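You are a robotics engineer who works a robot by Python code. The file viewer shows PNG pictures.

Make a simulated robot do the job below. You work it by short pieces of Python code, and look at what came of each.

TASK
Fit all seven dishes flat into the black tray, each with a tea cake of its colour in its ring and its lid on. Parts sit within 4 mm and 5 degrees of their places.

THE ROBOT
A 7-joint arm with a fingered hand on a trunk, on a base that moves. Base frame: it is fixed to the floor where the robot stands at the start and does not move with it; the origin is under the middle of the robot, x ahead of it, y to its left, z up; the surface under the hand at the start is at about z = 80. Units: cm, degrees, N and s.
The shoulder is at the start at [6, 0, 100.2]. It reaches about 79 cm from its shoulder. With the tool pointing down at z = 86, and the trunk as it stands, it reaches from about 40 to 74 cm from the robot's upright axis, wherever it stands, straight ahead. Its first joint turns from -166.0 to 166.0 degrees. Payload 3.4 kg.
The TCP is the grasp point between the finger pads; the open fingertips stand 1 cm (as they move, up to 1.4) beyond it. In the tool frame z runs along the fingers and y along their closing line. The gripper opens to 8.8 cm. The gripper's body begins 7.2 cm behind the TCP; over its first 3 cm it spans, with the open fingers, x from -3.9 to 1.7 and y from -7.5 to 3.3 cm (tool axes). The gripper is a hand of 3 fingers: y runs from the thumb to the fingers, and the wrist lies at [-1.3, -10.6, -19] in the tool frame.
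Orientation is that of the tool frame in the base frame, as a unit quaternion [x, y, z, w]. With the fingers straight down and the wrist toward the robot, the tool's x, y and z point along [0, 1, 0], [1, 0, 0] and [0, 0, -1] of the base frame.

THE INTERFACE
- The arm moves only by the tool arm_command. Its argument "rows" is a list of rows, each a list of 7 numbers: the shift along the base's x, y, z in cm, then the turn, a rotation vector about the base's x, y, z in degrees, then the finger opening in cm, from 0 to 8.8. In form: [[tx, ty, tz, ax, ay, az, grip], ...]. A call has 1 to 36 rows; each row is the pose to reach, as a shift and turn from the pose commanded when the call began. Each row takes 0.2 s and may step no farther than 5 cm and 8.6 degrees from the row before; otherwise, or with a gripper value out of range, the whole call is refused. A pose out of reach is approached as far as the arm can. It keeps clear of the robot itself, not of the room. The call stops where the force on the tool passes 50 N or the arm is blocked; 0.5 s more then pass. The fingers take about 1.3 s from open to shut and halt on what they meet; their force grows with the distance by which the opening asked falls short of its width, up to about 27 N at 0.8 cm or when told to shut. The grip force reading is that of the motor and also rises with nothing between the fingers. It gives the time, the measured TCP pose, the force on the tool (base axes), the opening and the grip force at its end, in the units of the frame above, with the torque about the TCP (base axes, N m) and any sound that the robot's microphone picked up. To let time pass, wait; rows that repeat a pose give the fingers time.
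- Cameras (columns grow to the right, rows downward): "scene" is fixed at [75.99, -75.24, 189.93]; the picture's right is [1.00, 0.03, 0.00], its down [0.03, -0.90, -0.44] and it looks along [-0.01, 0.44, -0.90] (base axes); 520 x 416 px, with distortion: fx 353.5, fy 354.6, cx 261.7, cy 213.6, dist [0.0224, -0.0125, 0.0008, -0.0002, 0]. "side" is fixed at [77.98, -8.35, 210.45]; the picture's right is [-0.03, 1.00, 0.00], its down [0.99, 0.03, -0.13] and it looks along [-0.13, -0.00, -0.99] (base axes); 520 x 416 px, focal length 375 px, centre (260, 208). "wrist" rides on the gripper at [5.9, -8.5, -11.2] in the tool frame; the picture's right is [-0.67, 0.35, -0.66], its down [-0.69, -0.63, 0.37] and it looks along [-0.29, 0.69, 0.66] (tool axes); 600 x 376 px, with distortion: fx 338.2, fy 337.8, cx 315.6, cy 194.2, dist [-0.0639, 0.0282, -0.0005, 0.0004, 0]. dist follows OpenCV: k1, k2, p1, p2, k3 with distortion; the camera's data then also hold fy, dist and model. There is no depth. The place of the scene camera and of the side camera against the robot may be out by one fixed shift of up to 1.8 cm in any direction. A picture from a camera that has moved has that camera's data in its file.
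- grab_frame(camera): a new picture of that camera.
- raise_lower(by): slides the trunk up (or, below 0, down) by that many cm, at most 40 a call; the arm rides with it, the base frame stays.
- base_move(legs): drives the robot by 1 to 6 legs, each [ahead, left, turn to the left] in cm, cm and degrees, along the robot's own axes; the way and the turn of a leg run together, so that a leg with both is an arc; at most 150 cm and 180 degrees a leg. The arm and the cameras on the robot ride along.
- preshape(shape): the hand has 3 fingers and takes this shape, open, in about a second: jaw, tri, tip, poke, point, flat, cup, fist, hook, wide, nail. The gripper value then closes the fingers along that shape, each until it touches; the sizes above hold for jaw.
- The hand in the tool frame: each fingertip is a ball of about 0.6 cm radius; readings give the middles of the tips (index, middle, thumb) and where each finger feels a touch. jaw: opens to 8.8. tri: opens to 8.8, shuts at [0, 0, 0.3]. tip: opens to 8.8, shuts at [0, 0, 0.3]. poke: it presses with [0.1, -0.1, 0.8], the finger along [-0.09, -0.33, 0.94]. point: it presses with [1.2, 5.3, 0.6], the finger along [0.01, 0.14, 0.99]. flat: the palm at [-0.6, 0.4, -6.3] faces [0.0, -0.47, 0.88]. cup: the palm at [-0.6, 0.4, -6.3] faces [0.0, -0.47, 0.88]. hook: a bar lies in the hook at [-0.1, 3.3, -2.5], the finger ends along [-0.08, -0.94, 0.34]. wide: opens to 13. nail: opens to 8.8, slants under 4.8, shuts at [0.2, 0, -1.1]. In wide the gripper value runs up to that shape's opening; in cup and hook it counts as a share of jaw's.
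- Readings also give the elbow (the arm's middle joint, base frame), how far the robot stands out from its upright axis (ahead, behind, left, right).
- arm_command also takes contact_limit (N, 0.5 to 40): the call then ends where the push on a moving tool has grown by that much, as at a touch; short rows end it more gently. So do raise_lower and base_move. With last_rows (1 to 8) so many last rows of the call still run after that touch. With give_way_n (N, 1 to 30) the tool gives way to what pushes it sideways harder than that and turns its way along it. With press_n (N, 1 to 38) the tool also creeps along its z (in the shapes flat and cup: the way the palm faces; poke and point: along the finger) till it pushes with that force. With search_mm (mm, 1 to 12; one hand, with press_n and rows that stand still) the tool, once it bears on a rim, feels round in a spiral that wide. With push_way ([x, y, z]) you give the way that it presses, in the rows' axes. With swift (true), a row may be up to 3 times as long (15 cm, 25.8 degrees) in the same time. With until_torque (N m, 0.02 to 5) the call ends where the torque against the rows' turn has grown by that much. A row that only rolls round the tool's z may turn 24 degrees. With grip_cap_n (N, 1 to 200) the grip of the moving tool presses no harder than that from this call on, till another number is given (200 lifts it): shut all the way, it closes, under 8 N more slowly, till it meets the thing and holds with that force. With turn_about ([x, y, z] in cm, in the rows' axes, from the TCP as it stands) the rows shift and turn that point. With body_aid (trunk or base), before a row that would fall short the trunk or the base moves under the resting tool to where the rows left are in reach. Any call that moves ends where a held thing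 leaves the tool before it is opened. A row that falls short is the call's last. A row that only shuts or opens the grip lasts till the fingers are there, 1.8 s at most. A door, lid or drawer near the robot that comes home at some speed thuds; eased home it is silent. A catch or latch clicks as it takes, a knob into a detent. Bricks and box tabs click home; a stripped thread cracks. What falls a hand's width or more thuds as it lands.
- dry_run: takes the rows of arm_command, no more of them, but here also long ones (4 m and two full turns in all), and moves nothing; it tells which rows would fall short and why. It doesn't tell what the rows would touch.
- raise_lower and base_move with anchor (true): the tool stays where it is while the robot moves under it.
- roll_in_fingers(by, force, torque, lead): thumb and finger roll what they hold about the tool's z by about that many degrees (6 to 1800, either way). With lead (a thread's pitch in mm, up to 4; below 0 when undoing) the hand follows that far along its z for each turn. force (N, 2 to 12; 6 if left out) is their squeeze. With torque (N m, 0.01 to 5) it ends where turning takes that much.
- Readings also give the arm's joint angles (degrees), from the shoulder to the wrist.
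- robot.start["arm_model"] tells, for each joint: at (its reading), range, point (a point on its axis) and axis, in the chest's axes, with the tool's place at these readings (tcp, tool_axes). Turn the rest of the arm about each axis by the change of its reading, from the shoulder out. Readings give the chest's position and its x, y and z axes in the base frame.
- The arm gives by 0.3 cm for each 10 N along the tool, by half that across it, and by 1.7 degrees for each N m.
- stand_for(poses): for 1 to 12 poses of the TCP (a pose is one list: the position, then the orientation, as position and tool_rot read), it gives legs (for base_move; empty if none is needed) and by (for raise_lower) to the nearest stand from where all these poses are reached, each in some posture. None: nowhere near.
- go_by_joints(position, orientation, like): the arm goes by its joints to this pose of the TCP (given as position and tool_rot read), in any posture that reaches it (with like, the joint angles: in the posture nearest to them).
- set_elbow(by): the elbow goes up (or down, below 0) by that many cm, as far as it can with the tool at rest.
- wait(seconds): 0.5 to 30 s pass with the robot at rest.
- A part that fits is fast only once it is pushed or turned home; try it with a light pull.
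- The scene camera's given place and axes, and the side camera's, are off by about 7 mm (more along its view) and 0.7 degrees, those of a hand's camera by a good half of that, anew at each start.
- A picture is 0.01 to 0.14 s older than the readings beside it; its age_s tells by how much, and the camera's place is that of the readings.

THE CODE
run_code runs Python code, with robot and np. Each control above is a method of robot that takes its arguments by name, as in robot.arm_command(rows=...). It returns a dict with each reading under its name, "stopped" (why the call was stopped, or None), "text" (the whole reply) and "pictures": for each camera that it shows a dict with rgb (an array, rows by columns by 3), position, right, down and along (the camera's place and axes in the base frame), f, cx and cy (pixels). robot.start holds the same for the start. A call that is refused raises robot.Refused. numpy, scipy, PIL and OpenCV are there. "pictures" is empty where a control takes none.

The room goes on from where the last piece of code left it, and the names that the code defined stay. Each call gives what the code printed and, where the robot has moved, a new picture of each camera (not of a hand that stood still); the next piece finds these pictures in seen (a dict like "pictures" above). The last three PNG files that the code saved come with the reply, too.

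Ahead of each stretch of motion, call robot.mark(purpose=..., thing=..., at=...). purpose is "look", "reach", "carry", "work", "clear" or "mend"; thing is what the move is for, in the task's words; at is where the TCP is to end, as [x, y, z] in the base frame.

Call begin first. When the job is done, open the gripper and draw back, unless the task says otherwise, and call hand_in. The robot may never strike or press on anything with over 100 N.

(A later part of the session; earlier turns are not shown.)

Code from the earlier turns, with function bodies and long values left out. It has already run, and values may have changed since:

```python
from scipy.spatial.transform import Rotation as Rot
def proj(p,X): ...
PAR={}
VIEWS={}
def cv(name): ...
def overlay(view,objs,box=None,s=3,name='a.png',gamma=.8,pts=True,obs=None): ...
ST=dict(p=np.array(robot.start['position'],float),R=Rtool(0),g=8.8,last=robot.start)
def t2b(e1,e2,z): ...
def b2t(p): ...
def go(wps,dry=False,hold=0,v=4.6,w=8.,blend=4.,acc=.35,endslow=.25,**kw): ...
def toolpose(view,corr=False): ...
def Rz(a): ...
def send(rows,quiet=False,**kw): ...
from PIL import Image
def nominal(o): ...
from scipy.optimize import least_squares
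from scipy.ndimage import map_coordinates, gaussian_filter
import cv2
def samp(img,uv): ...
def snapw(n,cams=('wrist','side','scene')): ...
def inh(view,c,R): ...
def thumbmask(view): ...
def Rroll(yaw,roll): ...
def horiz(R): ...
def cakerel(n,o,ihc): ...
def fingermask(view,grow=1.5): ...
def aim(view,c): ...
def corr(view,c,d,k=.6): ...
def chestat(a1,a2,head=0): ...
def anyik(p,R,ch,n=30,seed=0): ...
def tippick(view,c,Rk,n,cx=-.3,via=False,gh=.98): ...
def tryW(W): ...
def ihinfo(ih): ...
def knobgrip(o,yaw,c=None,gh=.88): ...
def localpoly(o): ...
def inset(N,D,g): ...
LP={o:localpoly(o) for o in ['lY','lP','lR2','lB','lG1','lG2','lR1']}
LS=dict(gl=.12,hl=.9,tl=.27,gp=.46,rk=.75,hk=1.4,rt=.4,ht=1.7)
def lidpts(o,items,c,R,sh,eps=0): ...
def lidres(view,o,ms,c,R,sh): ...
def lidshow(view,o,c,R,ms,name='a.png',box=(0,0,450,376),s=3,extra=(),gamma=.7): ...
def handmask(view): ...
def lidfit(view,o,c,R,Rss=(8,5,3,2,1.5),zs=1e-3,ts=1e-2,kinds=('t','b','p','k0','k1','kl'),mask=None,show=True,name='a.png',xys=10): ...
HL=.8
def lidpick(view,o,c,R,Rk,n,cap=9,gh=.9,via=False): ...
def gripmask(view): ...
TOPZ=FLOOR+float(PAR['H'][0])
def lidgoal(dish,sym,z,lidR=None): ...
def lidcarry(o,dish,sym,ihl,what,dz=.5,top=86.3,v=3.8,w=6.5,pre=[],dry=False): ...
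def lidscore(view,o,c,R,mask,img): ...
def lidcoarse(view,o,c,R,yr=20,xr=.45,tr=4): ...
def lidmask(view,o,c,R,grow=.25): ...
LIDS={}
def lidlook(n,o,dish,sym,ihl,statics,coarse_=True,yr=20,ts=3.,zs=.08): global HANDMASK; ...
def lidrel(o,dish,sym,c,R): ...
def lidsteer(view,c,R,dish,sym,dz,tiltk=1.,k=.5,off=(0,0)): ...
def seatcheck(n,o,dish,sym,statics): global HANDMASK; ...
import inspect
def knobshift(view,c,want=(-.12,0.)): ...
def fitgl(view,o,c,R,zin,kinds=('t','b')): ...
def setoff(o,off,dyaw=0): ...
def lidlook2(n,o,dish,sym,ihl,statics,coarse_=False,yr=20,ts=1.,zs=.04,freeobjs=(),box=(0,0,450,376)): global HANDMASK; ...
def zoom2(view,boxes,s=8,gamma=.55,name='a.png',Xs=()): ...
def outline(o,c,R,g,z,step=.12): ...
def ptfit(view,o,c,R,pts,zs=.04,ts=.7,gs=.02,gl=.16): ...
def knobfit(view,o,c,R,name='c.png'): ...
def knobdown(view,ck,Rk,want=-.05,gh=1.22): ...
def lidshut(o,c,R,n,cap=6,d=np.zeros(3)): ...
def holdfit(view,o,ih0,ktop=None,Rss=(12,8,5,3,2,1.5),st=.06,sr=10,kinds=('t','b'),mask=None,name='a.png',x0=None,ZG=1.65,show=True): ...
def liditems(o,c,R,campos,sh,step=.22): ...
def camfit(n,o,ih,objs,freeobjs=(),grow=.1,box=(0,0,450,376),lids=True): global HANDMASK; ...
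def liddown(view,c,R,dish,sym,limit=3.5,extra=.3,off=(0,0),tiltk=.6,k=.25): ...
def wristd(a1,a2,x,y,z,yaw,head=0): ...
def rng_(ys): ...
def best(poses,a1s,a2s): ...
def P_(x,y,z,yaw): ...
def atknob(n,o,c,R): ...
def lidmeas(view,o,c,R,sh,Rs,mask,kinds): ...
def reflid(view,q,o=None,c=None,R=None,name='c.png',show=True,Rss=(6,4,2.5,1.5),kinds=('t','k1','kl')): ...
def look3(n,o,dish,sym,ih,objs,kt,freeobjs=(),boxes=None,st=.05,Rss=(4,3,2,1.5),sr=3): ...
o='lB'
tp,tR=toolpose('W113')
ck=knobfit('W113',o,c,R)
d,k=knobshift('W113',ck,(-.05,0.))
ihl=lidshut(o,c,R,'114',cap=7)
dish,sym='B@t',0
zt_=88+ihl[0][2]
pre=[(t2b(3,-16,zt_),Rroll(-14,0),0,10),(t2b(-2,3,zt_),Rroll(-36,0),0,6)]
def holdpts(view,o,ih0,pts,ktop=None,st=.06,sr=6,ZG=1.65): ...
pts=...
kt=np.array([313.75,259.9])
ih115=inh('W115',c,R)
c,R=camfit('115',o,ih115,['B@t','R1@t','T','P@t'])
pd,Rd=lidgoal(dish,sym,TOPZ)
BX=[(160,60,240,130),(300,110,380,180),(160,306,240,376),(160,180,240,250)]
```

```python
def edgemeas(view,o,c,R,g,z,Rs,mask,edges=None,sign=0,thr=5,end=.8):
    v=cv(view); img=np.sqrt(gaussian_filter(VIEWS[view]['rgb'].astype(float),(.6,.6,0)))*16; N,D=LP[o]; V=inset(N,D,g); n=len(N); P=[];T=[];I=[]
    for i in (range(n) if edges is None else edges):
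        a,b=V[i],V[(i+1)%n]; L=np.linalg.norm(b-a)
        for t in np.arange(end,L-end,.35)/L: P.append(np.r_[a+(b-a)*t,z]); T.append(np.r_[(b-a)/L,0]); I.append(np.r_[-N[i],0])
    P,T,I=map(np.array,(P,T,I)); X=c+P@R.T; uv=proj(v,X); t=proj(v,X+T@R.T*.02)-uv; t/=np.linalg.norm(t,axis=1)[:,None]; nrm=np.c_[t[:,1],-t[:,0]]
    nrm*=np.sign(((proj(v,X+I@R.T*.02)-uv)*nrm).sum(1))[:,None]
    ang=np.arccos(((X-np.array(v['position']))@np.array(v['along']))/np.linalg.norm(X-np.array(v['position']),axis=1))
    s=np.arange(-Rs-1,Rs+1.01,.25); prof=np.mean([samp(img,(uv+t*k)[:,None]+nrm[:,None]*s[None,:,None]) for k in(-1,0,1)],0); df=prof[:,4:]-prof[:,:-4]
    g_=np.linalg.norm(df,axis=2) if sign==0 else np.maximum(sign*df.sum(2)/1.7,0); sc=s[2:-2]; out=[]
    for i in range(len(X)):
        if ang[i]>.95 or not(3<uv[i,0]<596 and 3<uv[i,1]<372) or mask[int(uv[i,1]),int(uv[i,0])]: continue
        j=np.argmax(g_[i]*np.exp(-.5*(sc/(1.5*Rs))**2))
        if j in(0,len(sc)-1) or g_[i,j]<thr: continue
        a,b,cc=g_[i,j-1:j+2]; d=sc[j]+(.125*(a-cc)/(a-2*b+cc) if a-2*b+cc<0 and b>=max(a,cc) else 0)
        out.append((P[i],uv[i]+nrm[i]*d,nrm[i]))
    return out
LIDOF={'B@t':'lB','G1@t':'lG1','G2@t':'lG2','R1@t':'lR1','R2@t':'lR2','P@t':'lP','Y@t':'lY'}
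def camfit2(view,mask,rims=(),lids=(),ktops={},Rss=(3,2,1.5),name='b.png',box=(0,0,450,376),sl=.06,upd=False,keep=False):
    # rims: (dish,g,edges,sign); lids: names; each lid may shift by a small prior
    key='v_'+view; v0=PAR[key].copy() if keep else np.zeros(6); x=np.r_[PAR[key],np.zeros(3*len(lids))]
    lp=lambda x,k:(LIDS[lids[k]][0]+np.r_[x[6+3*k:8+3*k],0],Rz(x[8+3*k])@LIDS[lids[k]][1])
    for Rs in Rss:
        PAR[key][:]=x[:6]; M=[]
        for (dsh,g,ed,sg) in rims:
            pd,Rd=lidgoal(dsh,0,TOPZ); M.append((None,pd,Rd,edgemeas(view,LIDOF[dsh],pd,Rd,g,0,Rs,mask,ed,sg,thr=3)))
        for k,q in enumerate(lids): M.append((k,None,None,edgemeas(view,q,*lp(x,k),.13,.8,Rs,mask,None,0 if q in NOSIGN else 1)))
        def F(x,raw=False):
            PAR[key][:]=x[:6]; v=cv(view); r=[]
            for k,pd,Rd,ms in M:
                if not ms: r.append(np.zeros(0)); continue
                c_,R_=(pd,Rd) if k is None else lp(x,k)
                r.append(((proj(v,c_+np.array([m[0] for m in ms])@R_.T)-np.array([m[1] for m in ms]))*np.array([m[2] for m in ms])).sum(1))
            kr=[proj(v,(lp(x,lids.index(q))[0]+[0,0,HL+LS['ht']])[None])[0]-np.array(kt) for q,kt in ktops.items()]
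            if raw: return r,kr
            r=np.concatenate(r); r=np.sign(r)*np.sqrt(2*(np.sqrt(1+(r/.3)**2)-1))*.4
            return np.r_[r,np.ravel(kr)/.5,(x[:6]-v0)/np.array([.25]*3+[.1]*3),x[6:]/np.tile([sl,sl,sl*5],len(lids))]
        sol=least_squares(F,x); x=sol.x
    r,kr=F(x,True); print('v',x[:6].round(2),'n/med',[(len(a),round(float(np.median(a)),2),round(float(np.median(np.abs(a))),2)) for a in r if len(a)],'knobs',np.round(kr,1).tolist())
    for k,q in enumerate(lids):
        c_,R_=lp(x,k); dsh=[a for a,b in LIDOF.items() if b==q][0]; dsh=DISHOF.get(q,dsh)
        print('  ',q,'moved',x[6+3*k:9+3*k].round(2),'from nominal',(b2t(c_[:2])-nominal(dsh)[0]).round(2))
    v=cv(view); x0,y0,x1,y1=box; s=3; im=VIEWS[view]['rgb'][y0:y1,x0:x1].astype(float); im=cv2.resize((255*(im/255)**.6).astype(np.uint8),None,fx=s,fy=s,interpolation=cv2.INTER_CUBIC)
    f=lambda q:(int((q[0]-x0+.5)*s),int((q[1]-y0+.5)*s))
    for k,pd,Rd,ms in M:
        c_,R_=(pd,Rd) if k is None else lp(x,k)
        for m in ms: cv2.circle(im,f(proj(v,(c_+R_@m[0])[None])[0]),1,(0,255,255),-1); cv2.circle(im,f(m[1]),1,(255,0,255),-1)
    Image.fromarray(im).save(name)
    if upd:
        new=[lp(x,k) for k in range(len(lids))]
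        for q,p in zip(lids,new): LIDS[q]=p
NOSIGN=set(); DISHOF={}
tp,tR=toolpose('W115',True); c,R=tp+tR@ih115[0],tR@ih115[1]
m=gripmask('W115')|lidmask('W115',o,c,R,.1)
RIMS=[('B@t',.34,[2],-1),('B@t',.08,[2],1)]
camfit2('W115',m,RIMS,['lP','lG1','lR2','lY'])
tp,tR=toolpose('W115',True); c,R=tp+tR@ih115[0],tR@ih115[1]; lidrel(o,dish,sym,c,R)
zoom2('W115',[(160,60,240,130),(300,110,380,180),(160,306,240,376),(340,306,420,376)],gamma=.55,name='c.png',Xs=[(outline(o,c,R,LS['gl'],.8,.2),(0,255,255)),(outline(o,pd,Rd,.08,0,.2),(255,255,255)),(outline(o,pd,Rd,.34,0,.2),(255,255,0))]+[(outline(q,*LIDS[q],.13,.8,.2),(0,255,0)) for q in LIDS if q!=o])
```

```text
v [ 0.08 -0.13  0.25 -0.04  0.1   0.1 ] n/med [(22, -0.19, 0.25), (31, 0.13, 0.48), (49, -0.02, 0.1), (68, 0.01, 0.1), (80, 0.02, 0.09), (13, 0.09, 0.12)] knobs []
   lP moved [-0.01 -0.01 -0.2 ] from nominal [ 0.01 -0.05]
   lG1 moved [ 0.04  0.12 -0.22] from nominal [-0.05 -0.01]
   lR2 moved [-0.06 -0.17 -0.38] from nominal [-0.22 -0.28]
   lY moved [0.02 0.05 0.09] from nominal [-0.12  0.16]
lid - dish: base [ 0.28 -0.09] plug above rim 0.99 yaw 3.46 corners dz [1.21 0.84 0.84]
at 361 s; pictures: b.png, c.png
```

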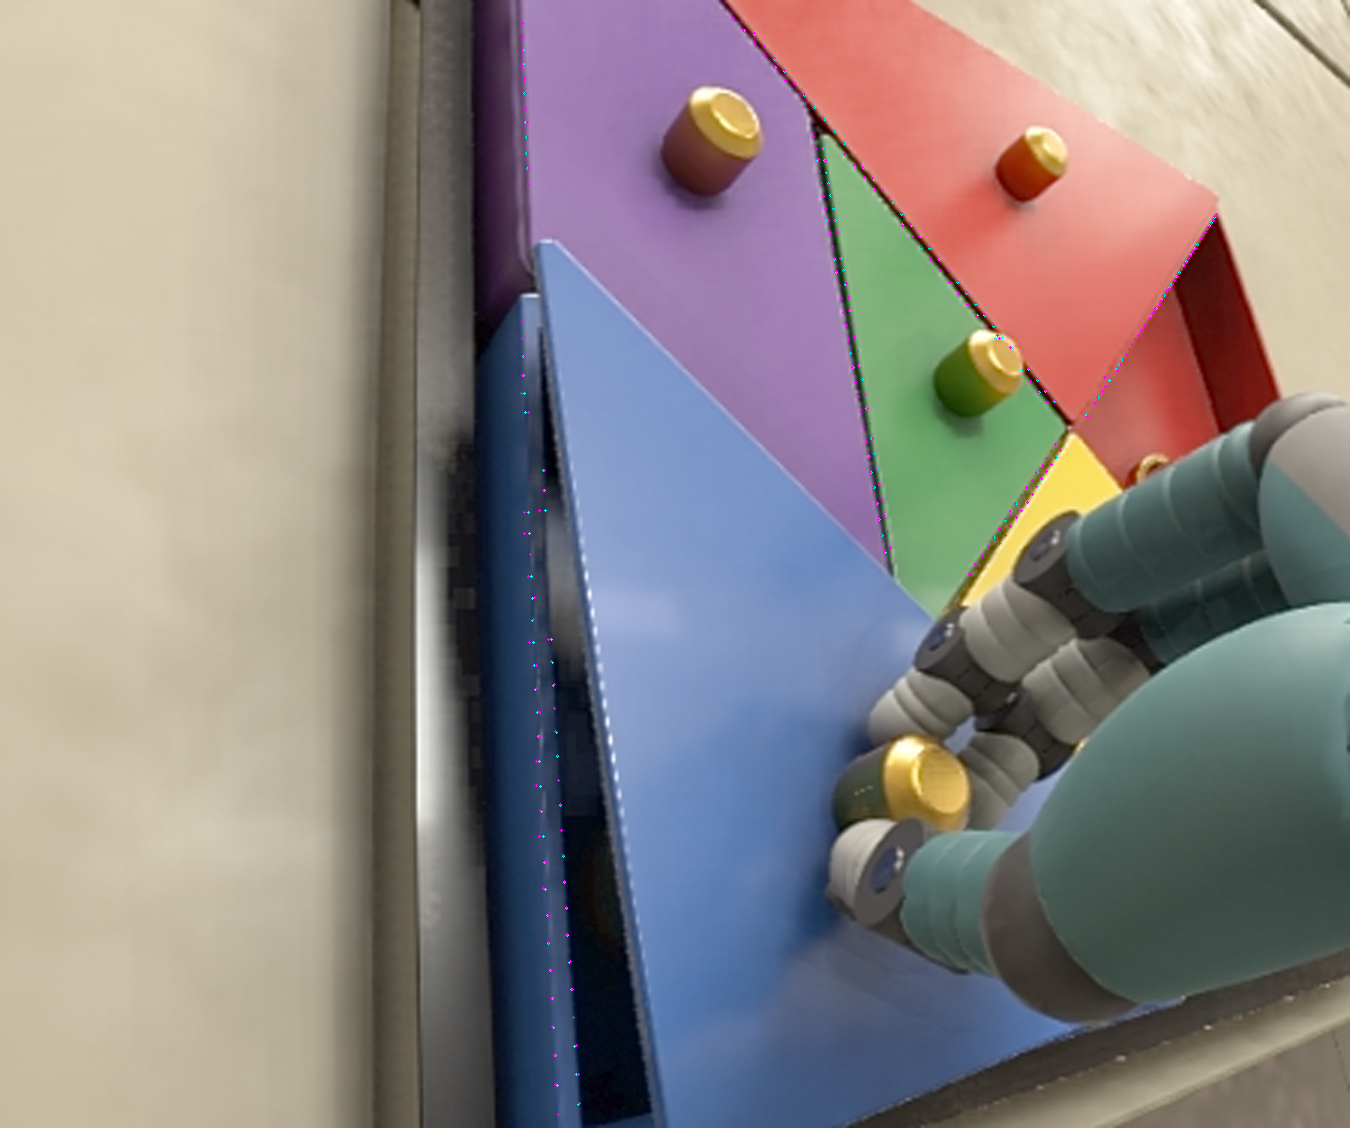

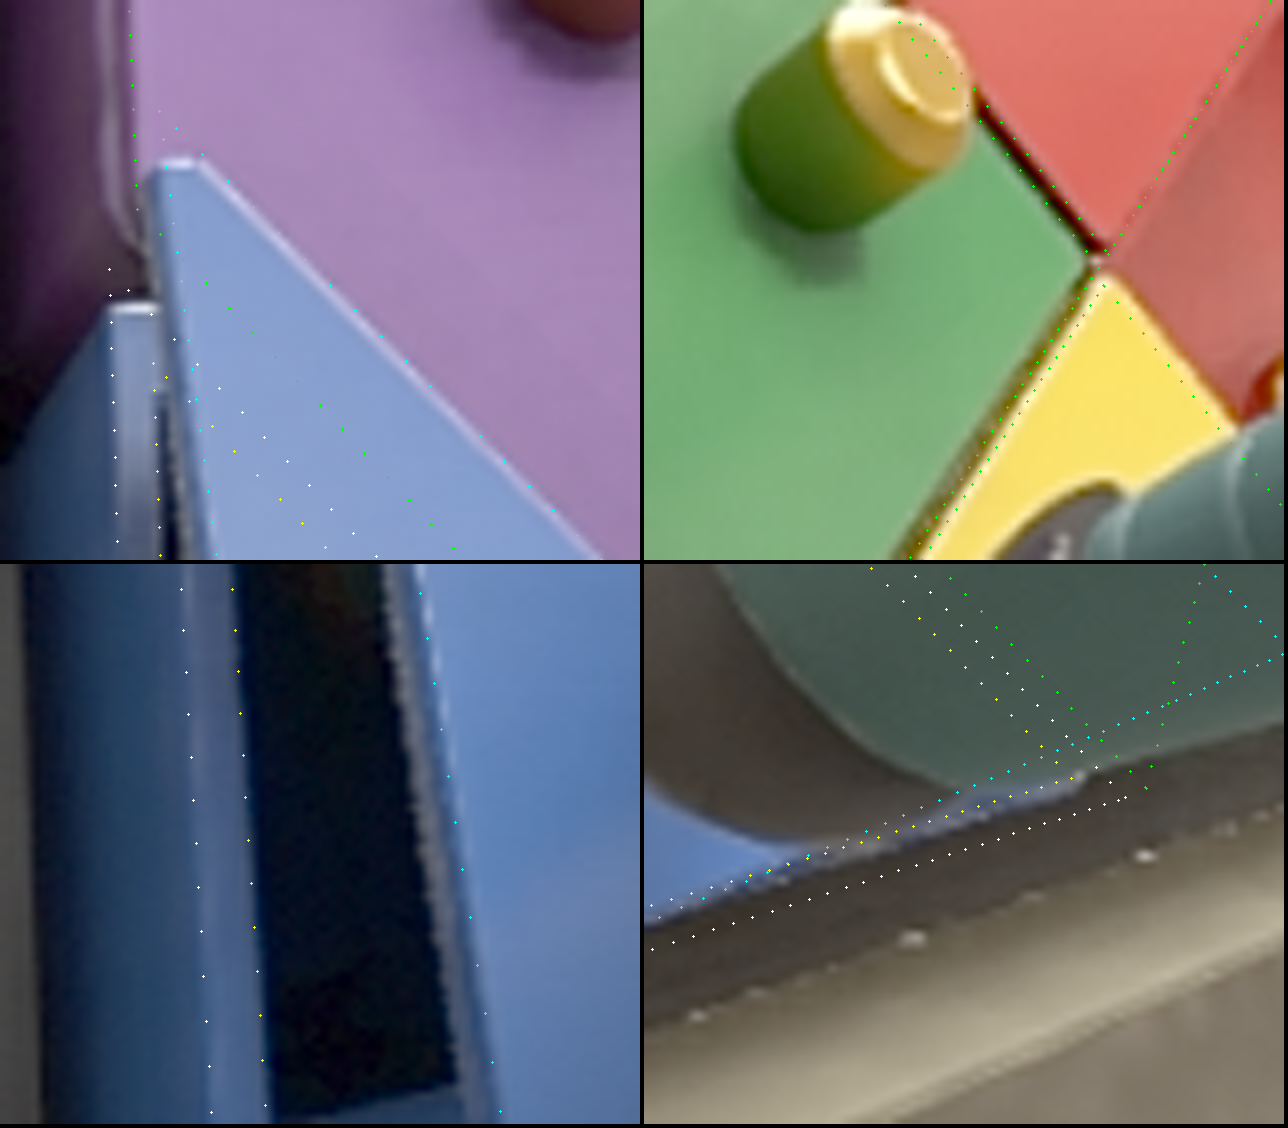

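```python
src=inspect.getsource(camfit2)
src=src.replace("upd=False,keep=False):","upd=False,keep=False,man=(),knobs=True):")
src=src.replace("        def F(x,raw=False):","""        for (dsh,g,ed,px) in man:
            pd,Rd=lidgoal(dsh,0,TOPZ); N,D=LP[LIDOF[dsh]]; V=inset(N,D,g); a,b=V[ed],V[(ed+1)%len(N)]; P=np.array([np.r_[a+(b-a)*t,0] for t in np.linspace(0,1,300)]); U=proj(cv(view),pd+P@Rd.T)
            j=min(np.linalg.norm(U-px,axis=1).argmin(),298); t=U[j+1]-U[j]; t/=np.linalg.norm(t); M.append((None,pd,Rd,[(P[j],np.array(px),np.array([t[1],-t[0]]))]*8))
        if knobs:
            for k,q in enumerate(lids):
                c_,R_=lp(x,k); ms=_lidmeas(view,q,c_,R_,LS,Rs,mask,('k0','k1','kl'))
                if len(ms)>10: M.append((k,None,None,[((lidpts(q,[m_[0]],c_,R_,LS)[0]-c_)@R_,m_[1],m_[2]) for m_ in ms]))
        def F(x,raw=False):""")
exec(src); CAMFIT2SRC=src
MAN=[('B@t',.08,0,(365.25,342.25)),('B@t',.08,0,(391.5,334.1))]
camfit2('W115',m,RIMS,['lP','lG1','lR2','lY'],man=MAN,Rss=(4,3,2,1.5))
tp,tR=toolpose('W115',True); c,R=tp+tR@ih115[0],tR@ih115[1]; lidrel(o,dish,sym,c,R)
zoom2('W115',[(160,60,240,130),(300,110,380,180),(160,306,240,376),(340,306,420,376)],gamma=.55,name='c.png',Xs=[(outline(o,c,R,LS['gl'],.8,.2),(0,255,255)),(outline(o,pd,Rd,.08,0,.2),(255,255,255)),(outline(o,pd,Rd,.34,0,.2),(255,255,0))]+[(outline(q,*LIDS[q],.13,.8,.2),(0,255,0)) for q in LIDS if q!=o])
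overlay('W115',['T'],(0,0,450,376),3,'a.png',.6,pts=False)
```

```text
v [ 0.15  0.    0.16 -0.02  0.19  0.06] n/med [(23, -0.01, 0.25), (30, 0.12, 0.34), (49, 0.01, 0.17), (68, 0.1, 0.16), (82, 0.2, 0.24), (13, -0.01, 0.11), (8, -0.19, 0.19), (8, -0.19, 0.19), (38, -0.1, 0.36), (38, -0.24, 0.5), (31, -1.1, 1.1)] knobs []
   lP moved [-0.01 -0.02 -0.15] from nominal [ 0.01 -0.06]
   lG1 moved [-0.05  0.05 -0.11] from nominal [-0.16 -0.04]
   lR2 moved [-0.14 -0.2  -0.57] from nominal [-0.31 -0.27]
   lY moved [-0.02 -0.05  0.02] from nominal [-0.2   0.08]
lid - dish: base [ 0.12 -0.13] plug above rim 1.04 yaw 3.47 corners dz [1.26 0.87 0.9 ]
at 361 s; pictures: b.png, c.png, a.png
```

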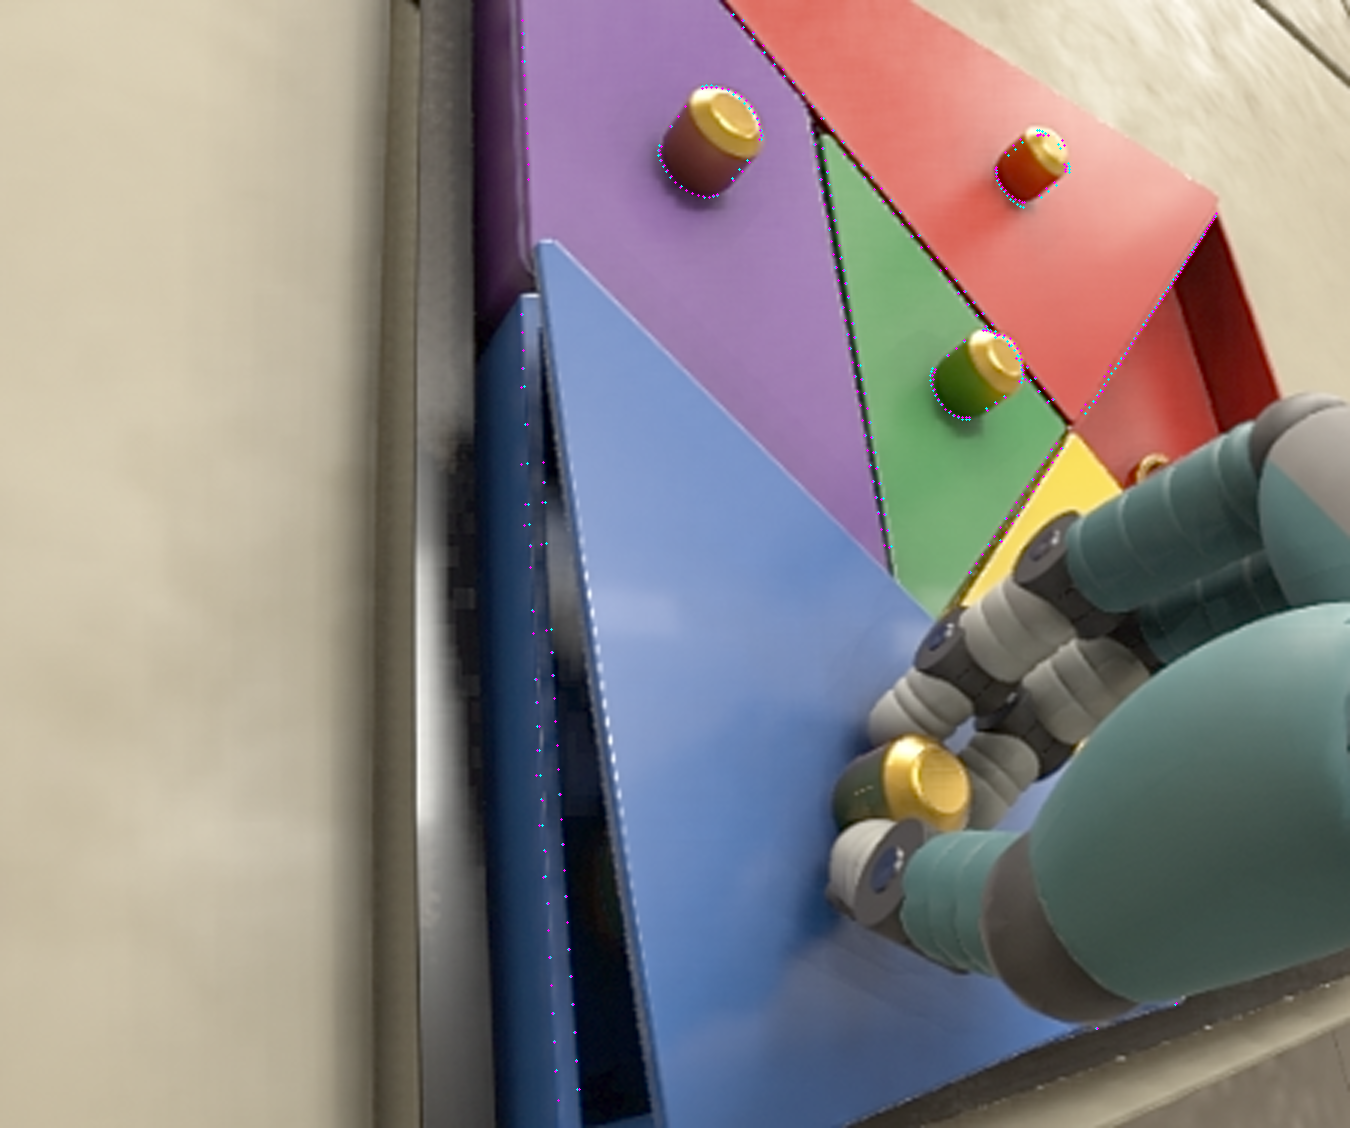

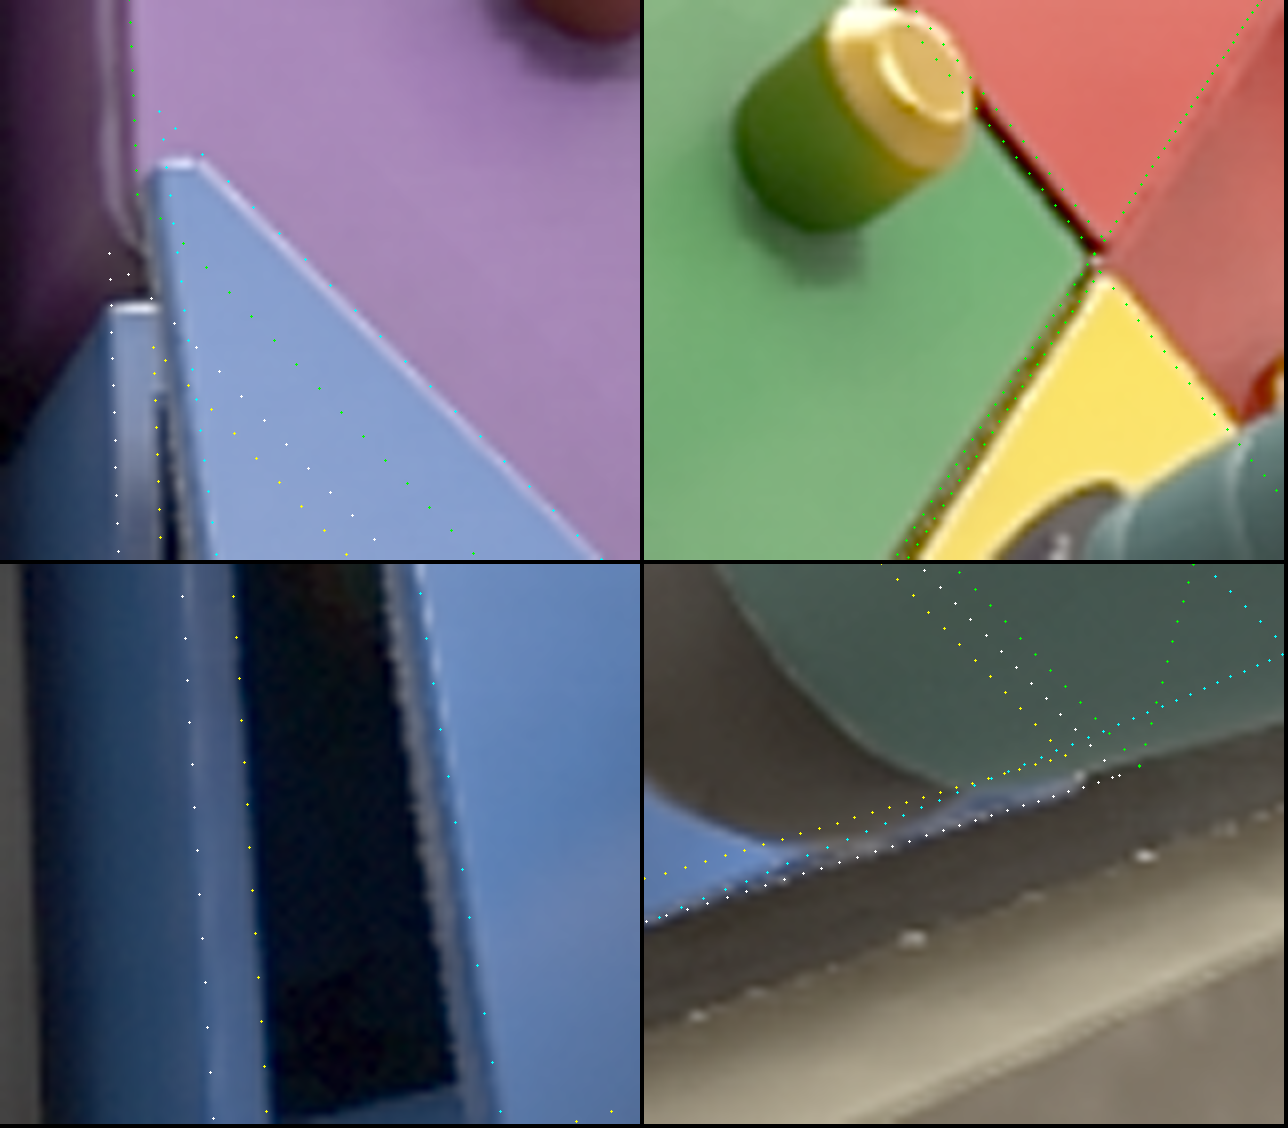

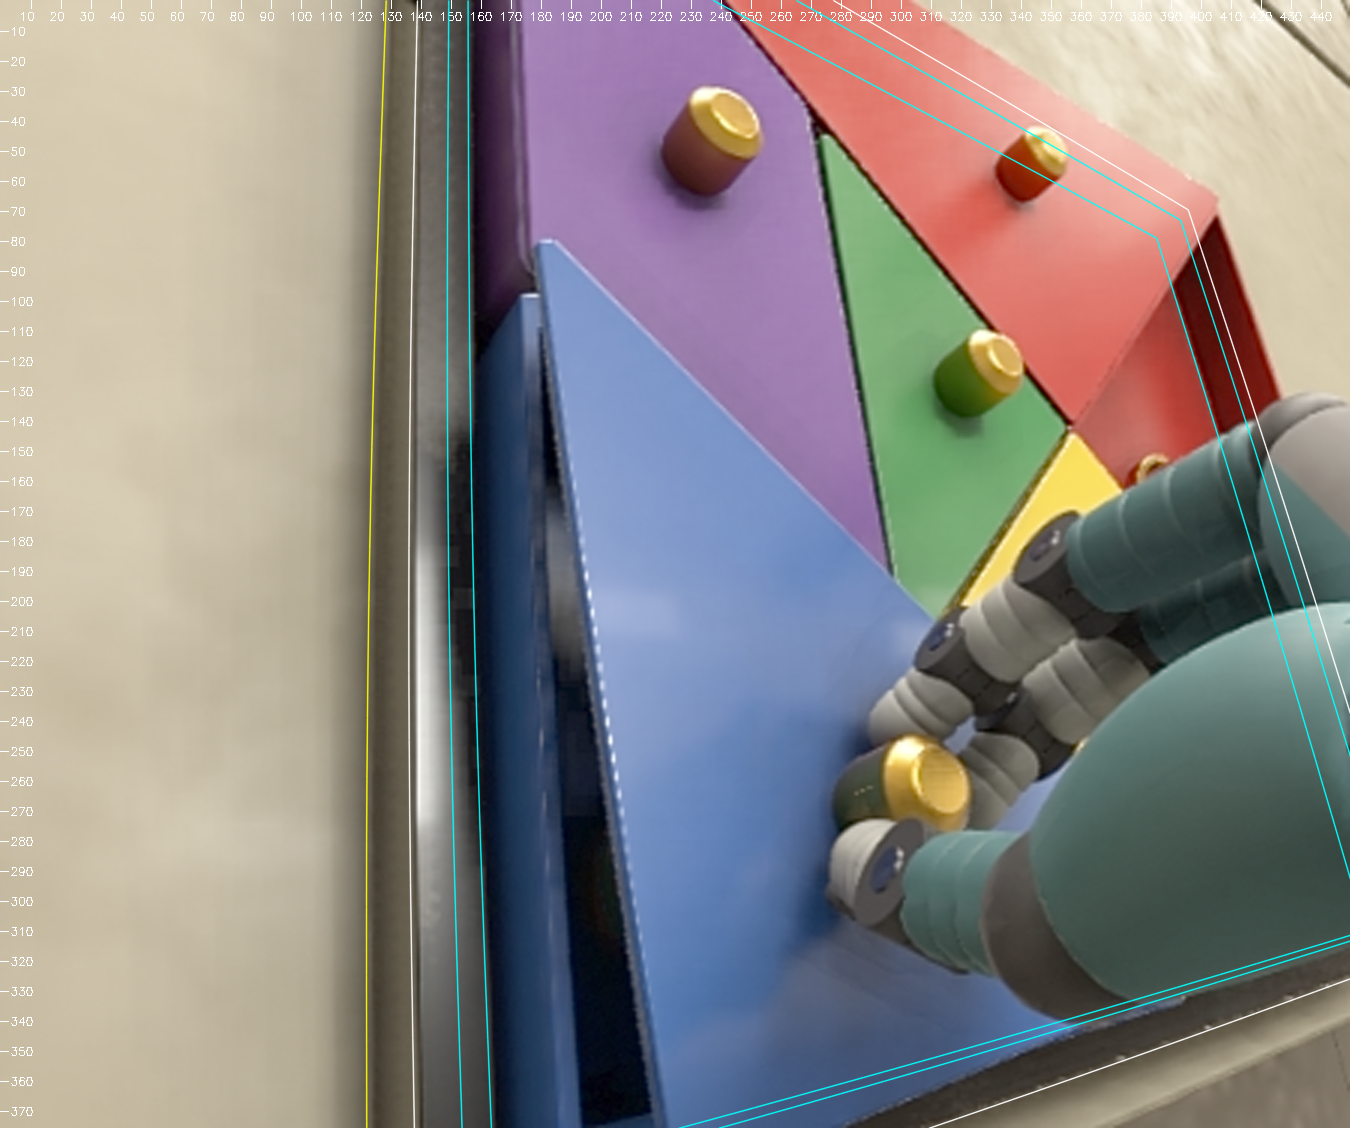

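```python
p1,R1_=lidsteer('W115',c,R,dish,sym,.36,tiltk=.8,k=.3)
print((p1-ST['p']).round(2))
r=go([(p1,R1_,0)],v=.5,w=3,hold=1,contact_limit=4)
snapw('116',('wrist',))
c,R=holdfit('W116',o,ih115,ktop=kt,Rss=(2.5,1.5),st=.02,sr=1.5); ih116=inh('W116',c,R)
m=gripmask('W116')|lidmask('W116',o,c,R,.08)
camfit2('W116',m,RIMS,['lP','lG1','lY'],Rss=(6,4,3,2,1.5),sl=.04)
def showrel(view,o,dish,sym,ih,boxes):
    tp,tR=toolpose(view,True); c,R=tp+tR@ih[0],tR@ih[1]; lidrel(o,dish,sym,c,R); pd,Rd=lidgoal(dish,sym,TOPZ); ps,Rs_=lidgoal(dish,sym,TOPZ-.55)
    zoom2(view,boxes,gamma=.55,name='c.png',Xs=[(outline(o,c,R,LS['gl'],.8,.2),(0,255,255)),(outline(o,pd,Rd,.08,0,.2),(255,255,255)),(outline(o,pd,Rd,.34,0,.2),(255,255,0)),(outline(o,ps,Rs_,LS['gl'],.8,.2),(255,0,255))]+[(outline(q,*LIDS[q],.13,.8,.2),(0,255,0)) for q in LIDS if q!=o])
    return c,R
BX=[(150,60,230,130),(260,230,340,300),(170,306,250,376),(300,306,380,376)]
c,R=showrel('W116',o,dish,sym,ih116,BX)
```

```text
[-0.17  0.17 -0.69]
t 362.3 pos [44.89, -7.97, 86.81] F [-0.3, 0.3, -0.5] T [0.02, 0.02, 0.03] w 0.81 gf 7.0 tips [[0.5, 1.15, 0.31], [-0.96, 0.84, 0.27], [0.12, -1.1, 0.34]] q [-111.8, 60.7, -65.8, 129.6, 31.6, 30.2, 73.7] trunk 0.1 err [-0.09  0.03  0.13] [-0.1  0.2 -0. ]
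    None {'touch': [[0.36, 0.91, 0.26], [-0.6, 0.6, 0.35], [-0.03, -0.72, 0.31]]}
shift [ 0.01  0.   -0.01] turn(tool) [-1.6 -0.6  1.4] sd [0.01 0.01 0.01 0.66 0.27 0.23] lean [-0.8  1.3] med 0.34 in tool [0.06 0.15 1.84] 68
v [ 0.14 -0.11  0.15 -0.01  0.05  0.05] n/med [(15, -0.26, 0.29), (23, 0.05, 0.18), (48, -0.01, 0.08), (77, 0.11, 0.15), (22, -0.01, 0.12), (38, -0.19, 0.49), (38, -0.24, 0.56)] knobs []
   lP moved [ 0.   -0.01 -0.17] from nominal [ 0.03 -0.06]
   lG1 moved [-0.02  0.06 -0.19] from nominal [-0.12 -0.05]
   lY moved [ 0.   -0.03  0.02] from nominal [-0.17  0.09]
lid - dish: base [-0.06 -0.06] plug above rim 0.25 yaw -1.48 corners dz [0.14 0.45 0.21]
at 362 s; pictures: scene, wrist, side, a.png, b.png, c.png
```

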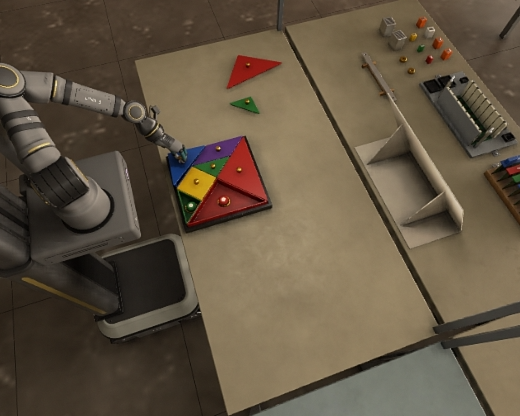

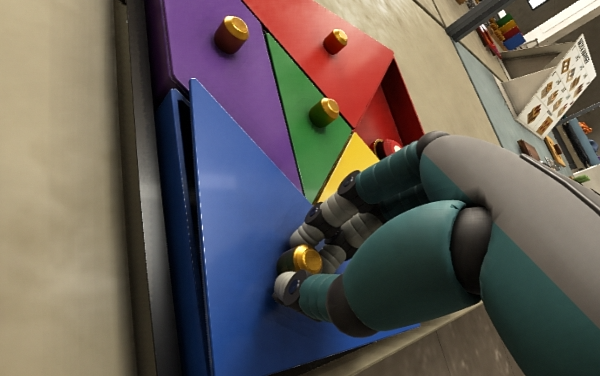

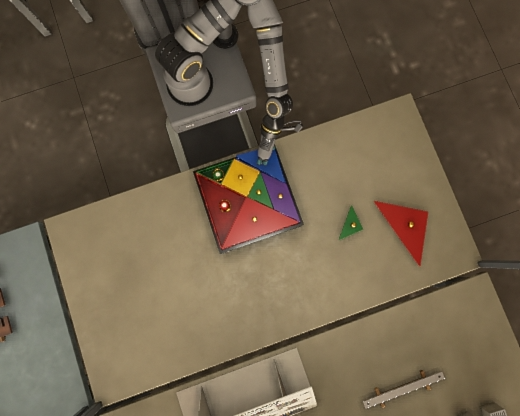

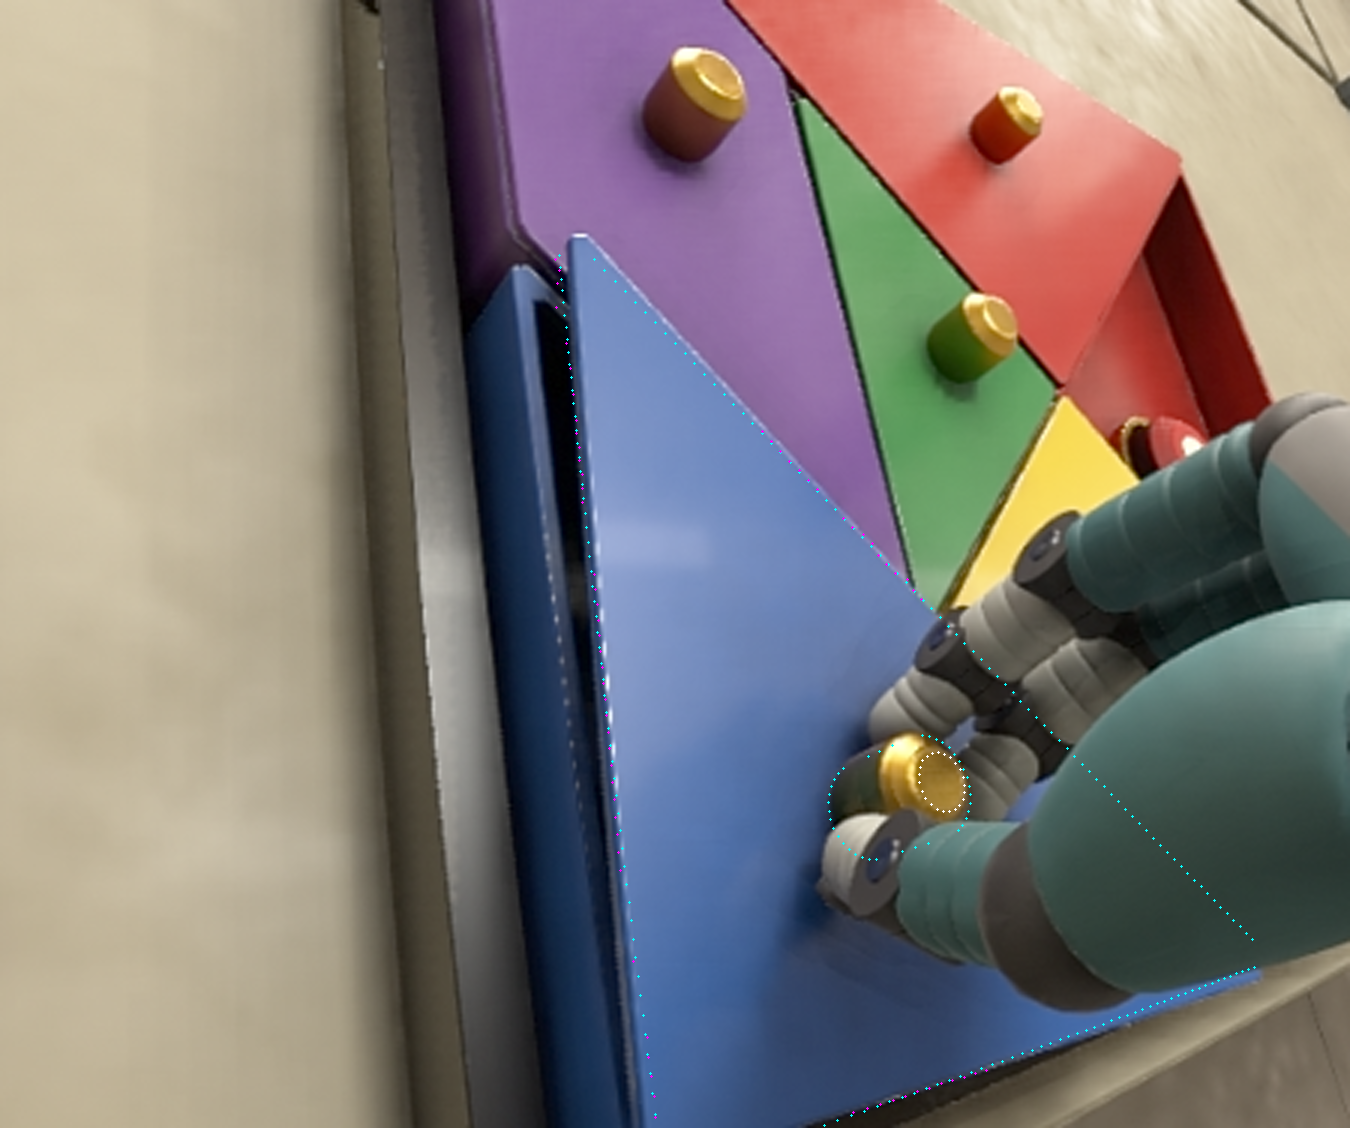

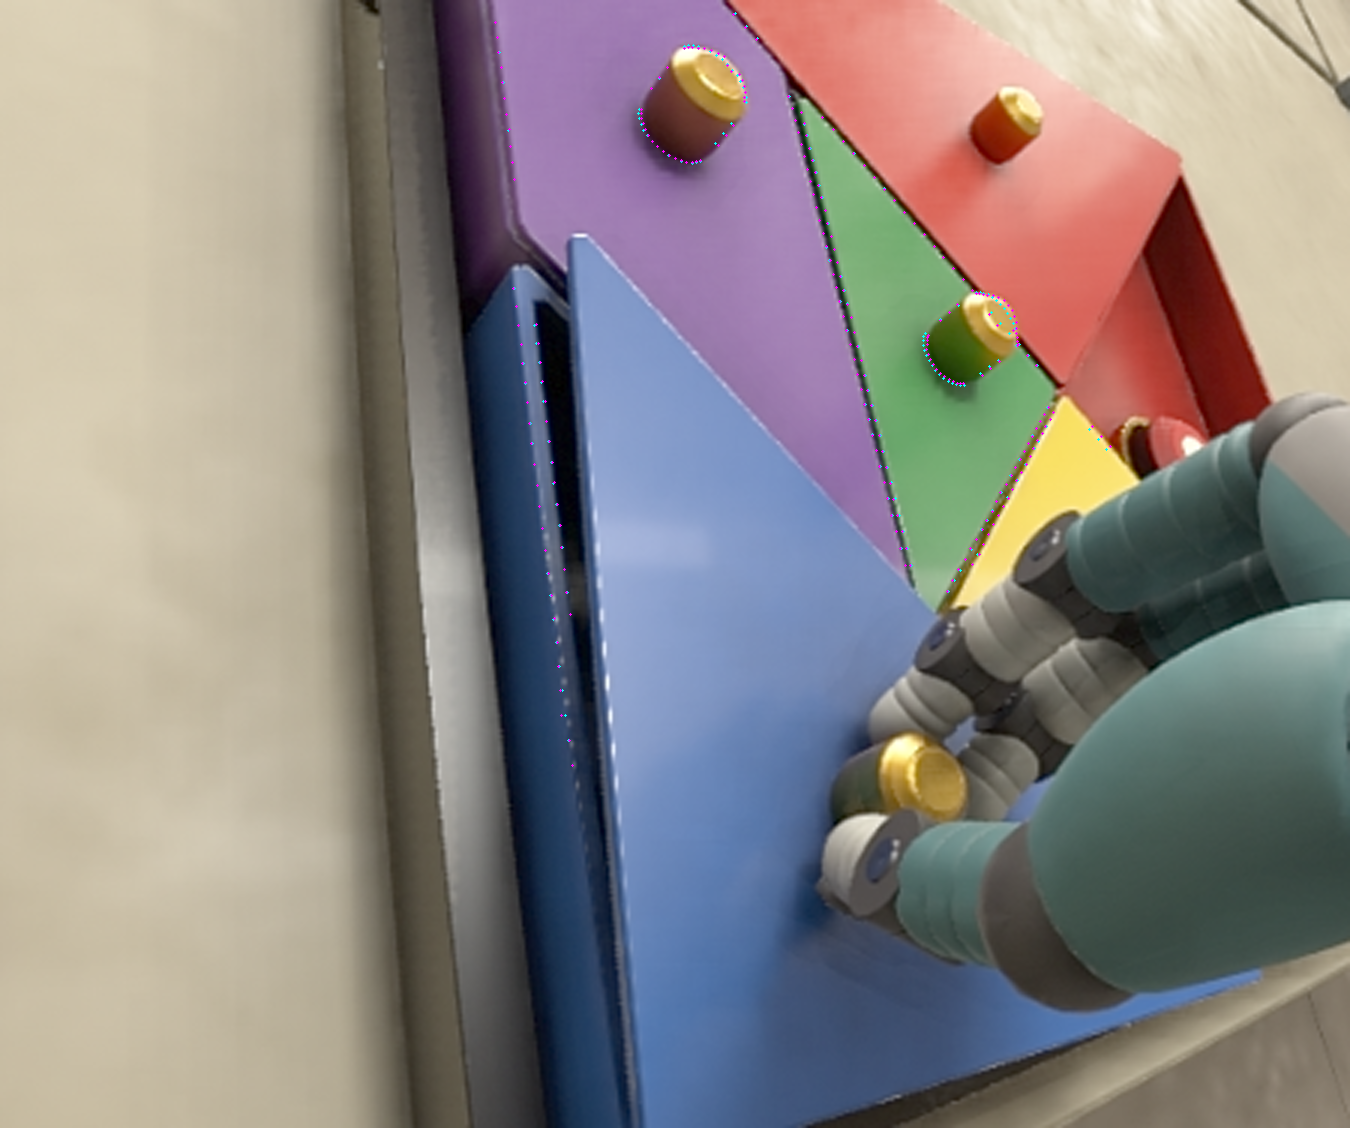

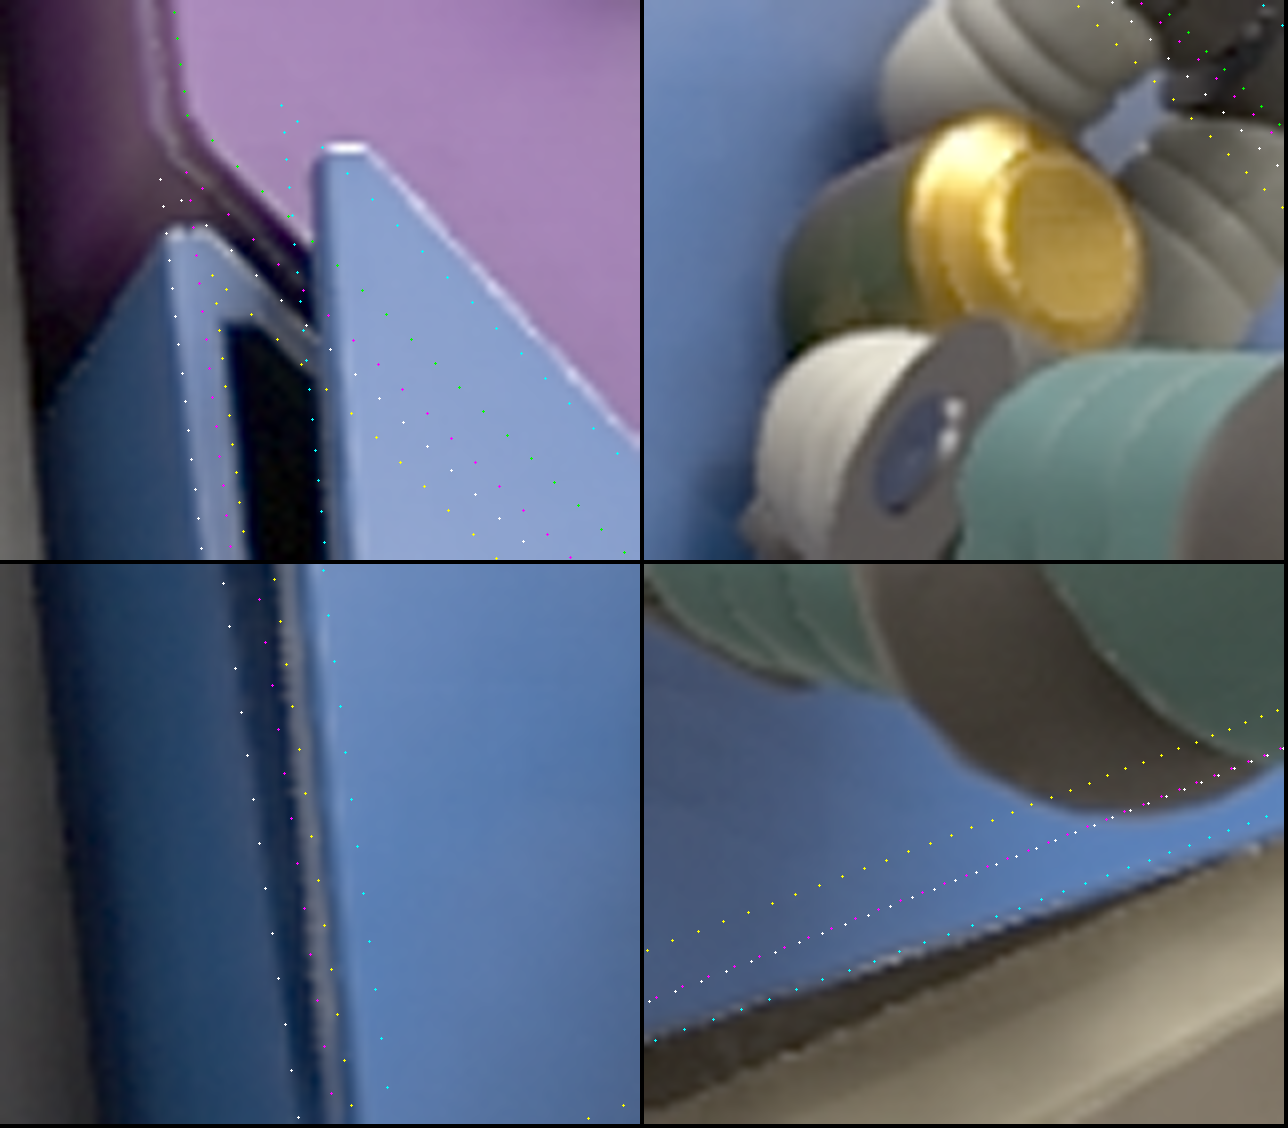

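```python
def tp_(box,tile,X,Y,s=8):
    ox=644*(tile%2); oy=564*(tile//2); return (box[tile][0]+(X-ox)/s-.5,box[tile][1]+(Y-oy)/s-.5)
pts=[tp_(BX,0,329,175)+(2,),tp_(BX,0,352,550)+(2,),tp_(BX,0,374,152)+(1,),tp_(BX,0,636,430)+(1,),tp_(BX,2,309,580)+(2,),tp_(BX,2,360,1112)+(2,),tp_(BX,3,655,1038)+(0,),tp_(BX,3,1270,836)+(0,)]
kt=np.array(tp_(BX,1,1070,240))
c,R=holdpts('W116',o,ih115,pts,kt,st=.04); ih116=inh('W116',c,R)
c,R=holdfit('W116',o,ih116,ktop=kt,Rss=(1.5,1.5),st=.02,sr=1.5); ih116=inh('W116',c,R)
m=gripmask('W116')|lidmask('W116',o,c,R,.08)
MAN=[('B@t',.08,1,tp_(BX,0,300,320)),('B@t',.34,1,tp_(BX,0,300,362))]
camfit2('W116',m,RIMS,['lP','lG1','lY'],Rss=(2,1.5),sl=.04,man=MAN)
c,R=showrel('W116',o,dish,sym,ih116,BX)
```

```text
res [-0.1  0.2 -0.1  0.3  0.1 -0.1  0.4 -0.1] [2, 2, 1, 1, 2, 2, 0, 0] knob [0.4 0.6] shift [ 0.04 -0.01 -0.02] turn [-2.5 -0.8  2.9] lean [-1.5  1.8] in tool [0.09 0.16 1.82] sd [0.01 0.02 0.02 0.95 0.65 0.18]
shift [ 0.02 -0.02 -0.01] turn(tool) [0.5 0.2 0.1] sd [0.01 0.01 0.01 0.38 0.21 0.15] lean [-1.1  1.3] med 0.14 in tool [0.11 0.13 1.81] 105
v [ 0.14 -0.11  0.15 -0.01  0.06  0.05] n/med [(17, -0.27, 0.31), (23, 0.04, 0.19), (47, 0.0, 0.07), (77, 0.1, 0.16), (22, -0.0, 0.14), (8, -0.08, 0.08), (8, 0.07, 0.07), (38, -0.21, 0.48), (38, -0.25, 0.58)] knobs []
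   lP moved [ 0.   -0.01 -0.16] from nominal [ 0.03 -0.06]
   lG1 moved [-0.01  0.06 -0.19] from nominal [-0.12 -0.04]
   lY moved [ 0.   -0.03  0.03] from nominal [-0.17  0.09]
lid - dish: base [-0.06  0.  ] plug above rim 0.27 yaw -3.17 corners dz [0.13 0.48 0.27]
at 362 s; pictures: a.png, b.png, c.png
```

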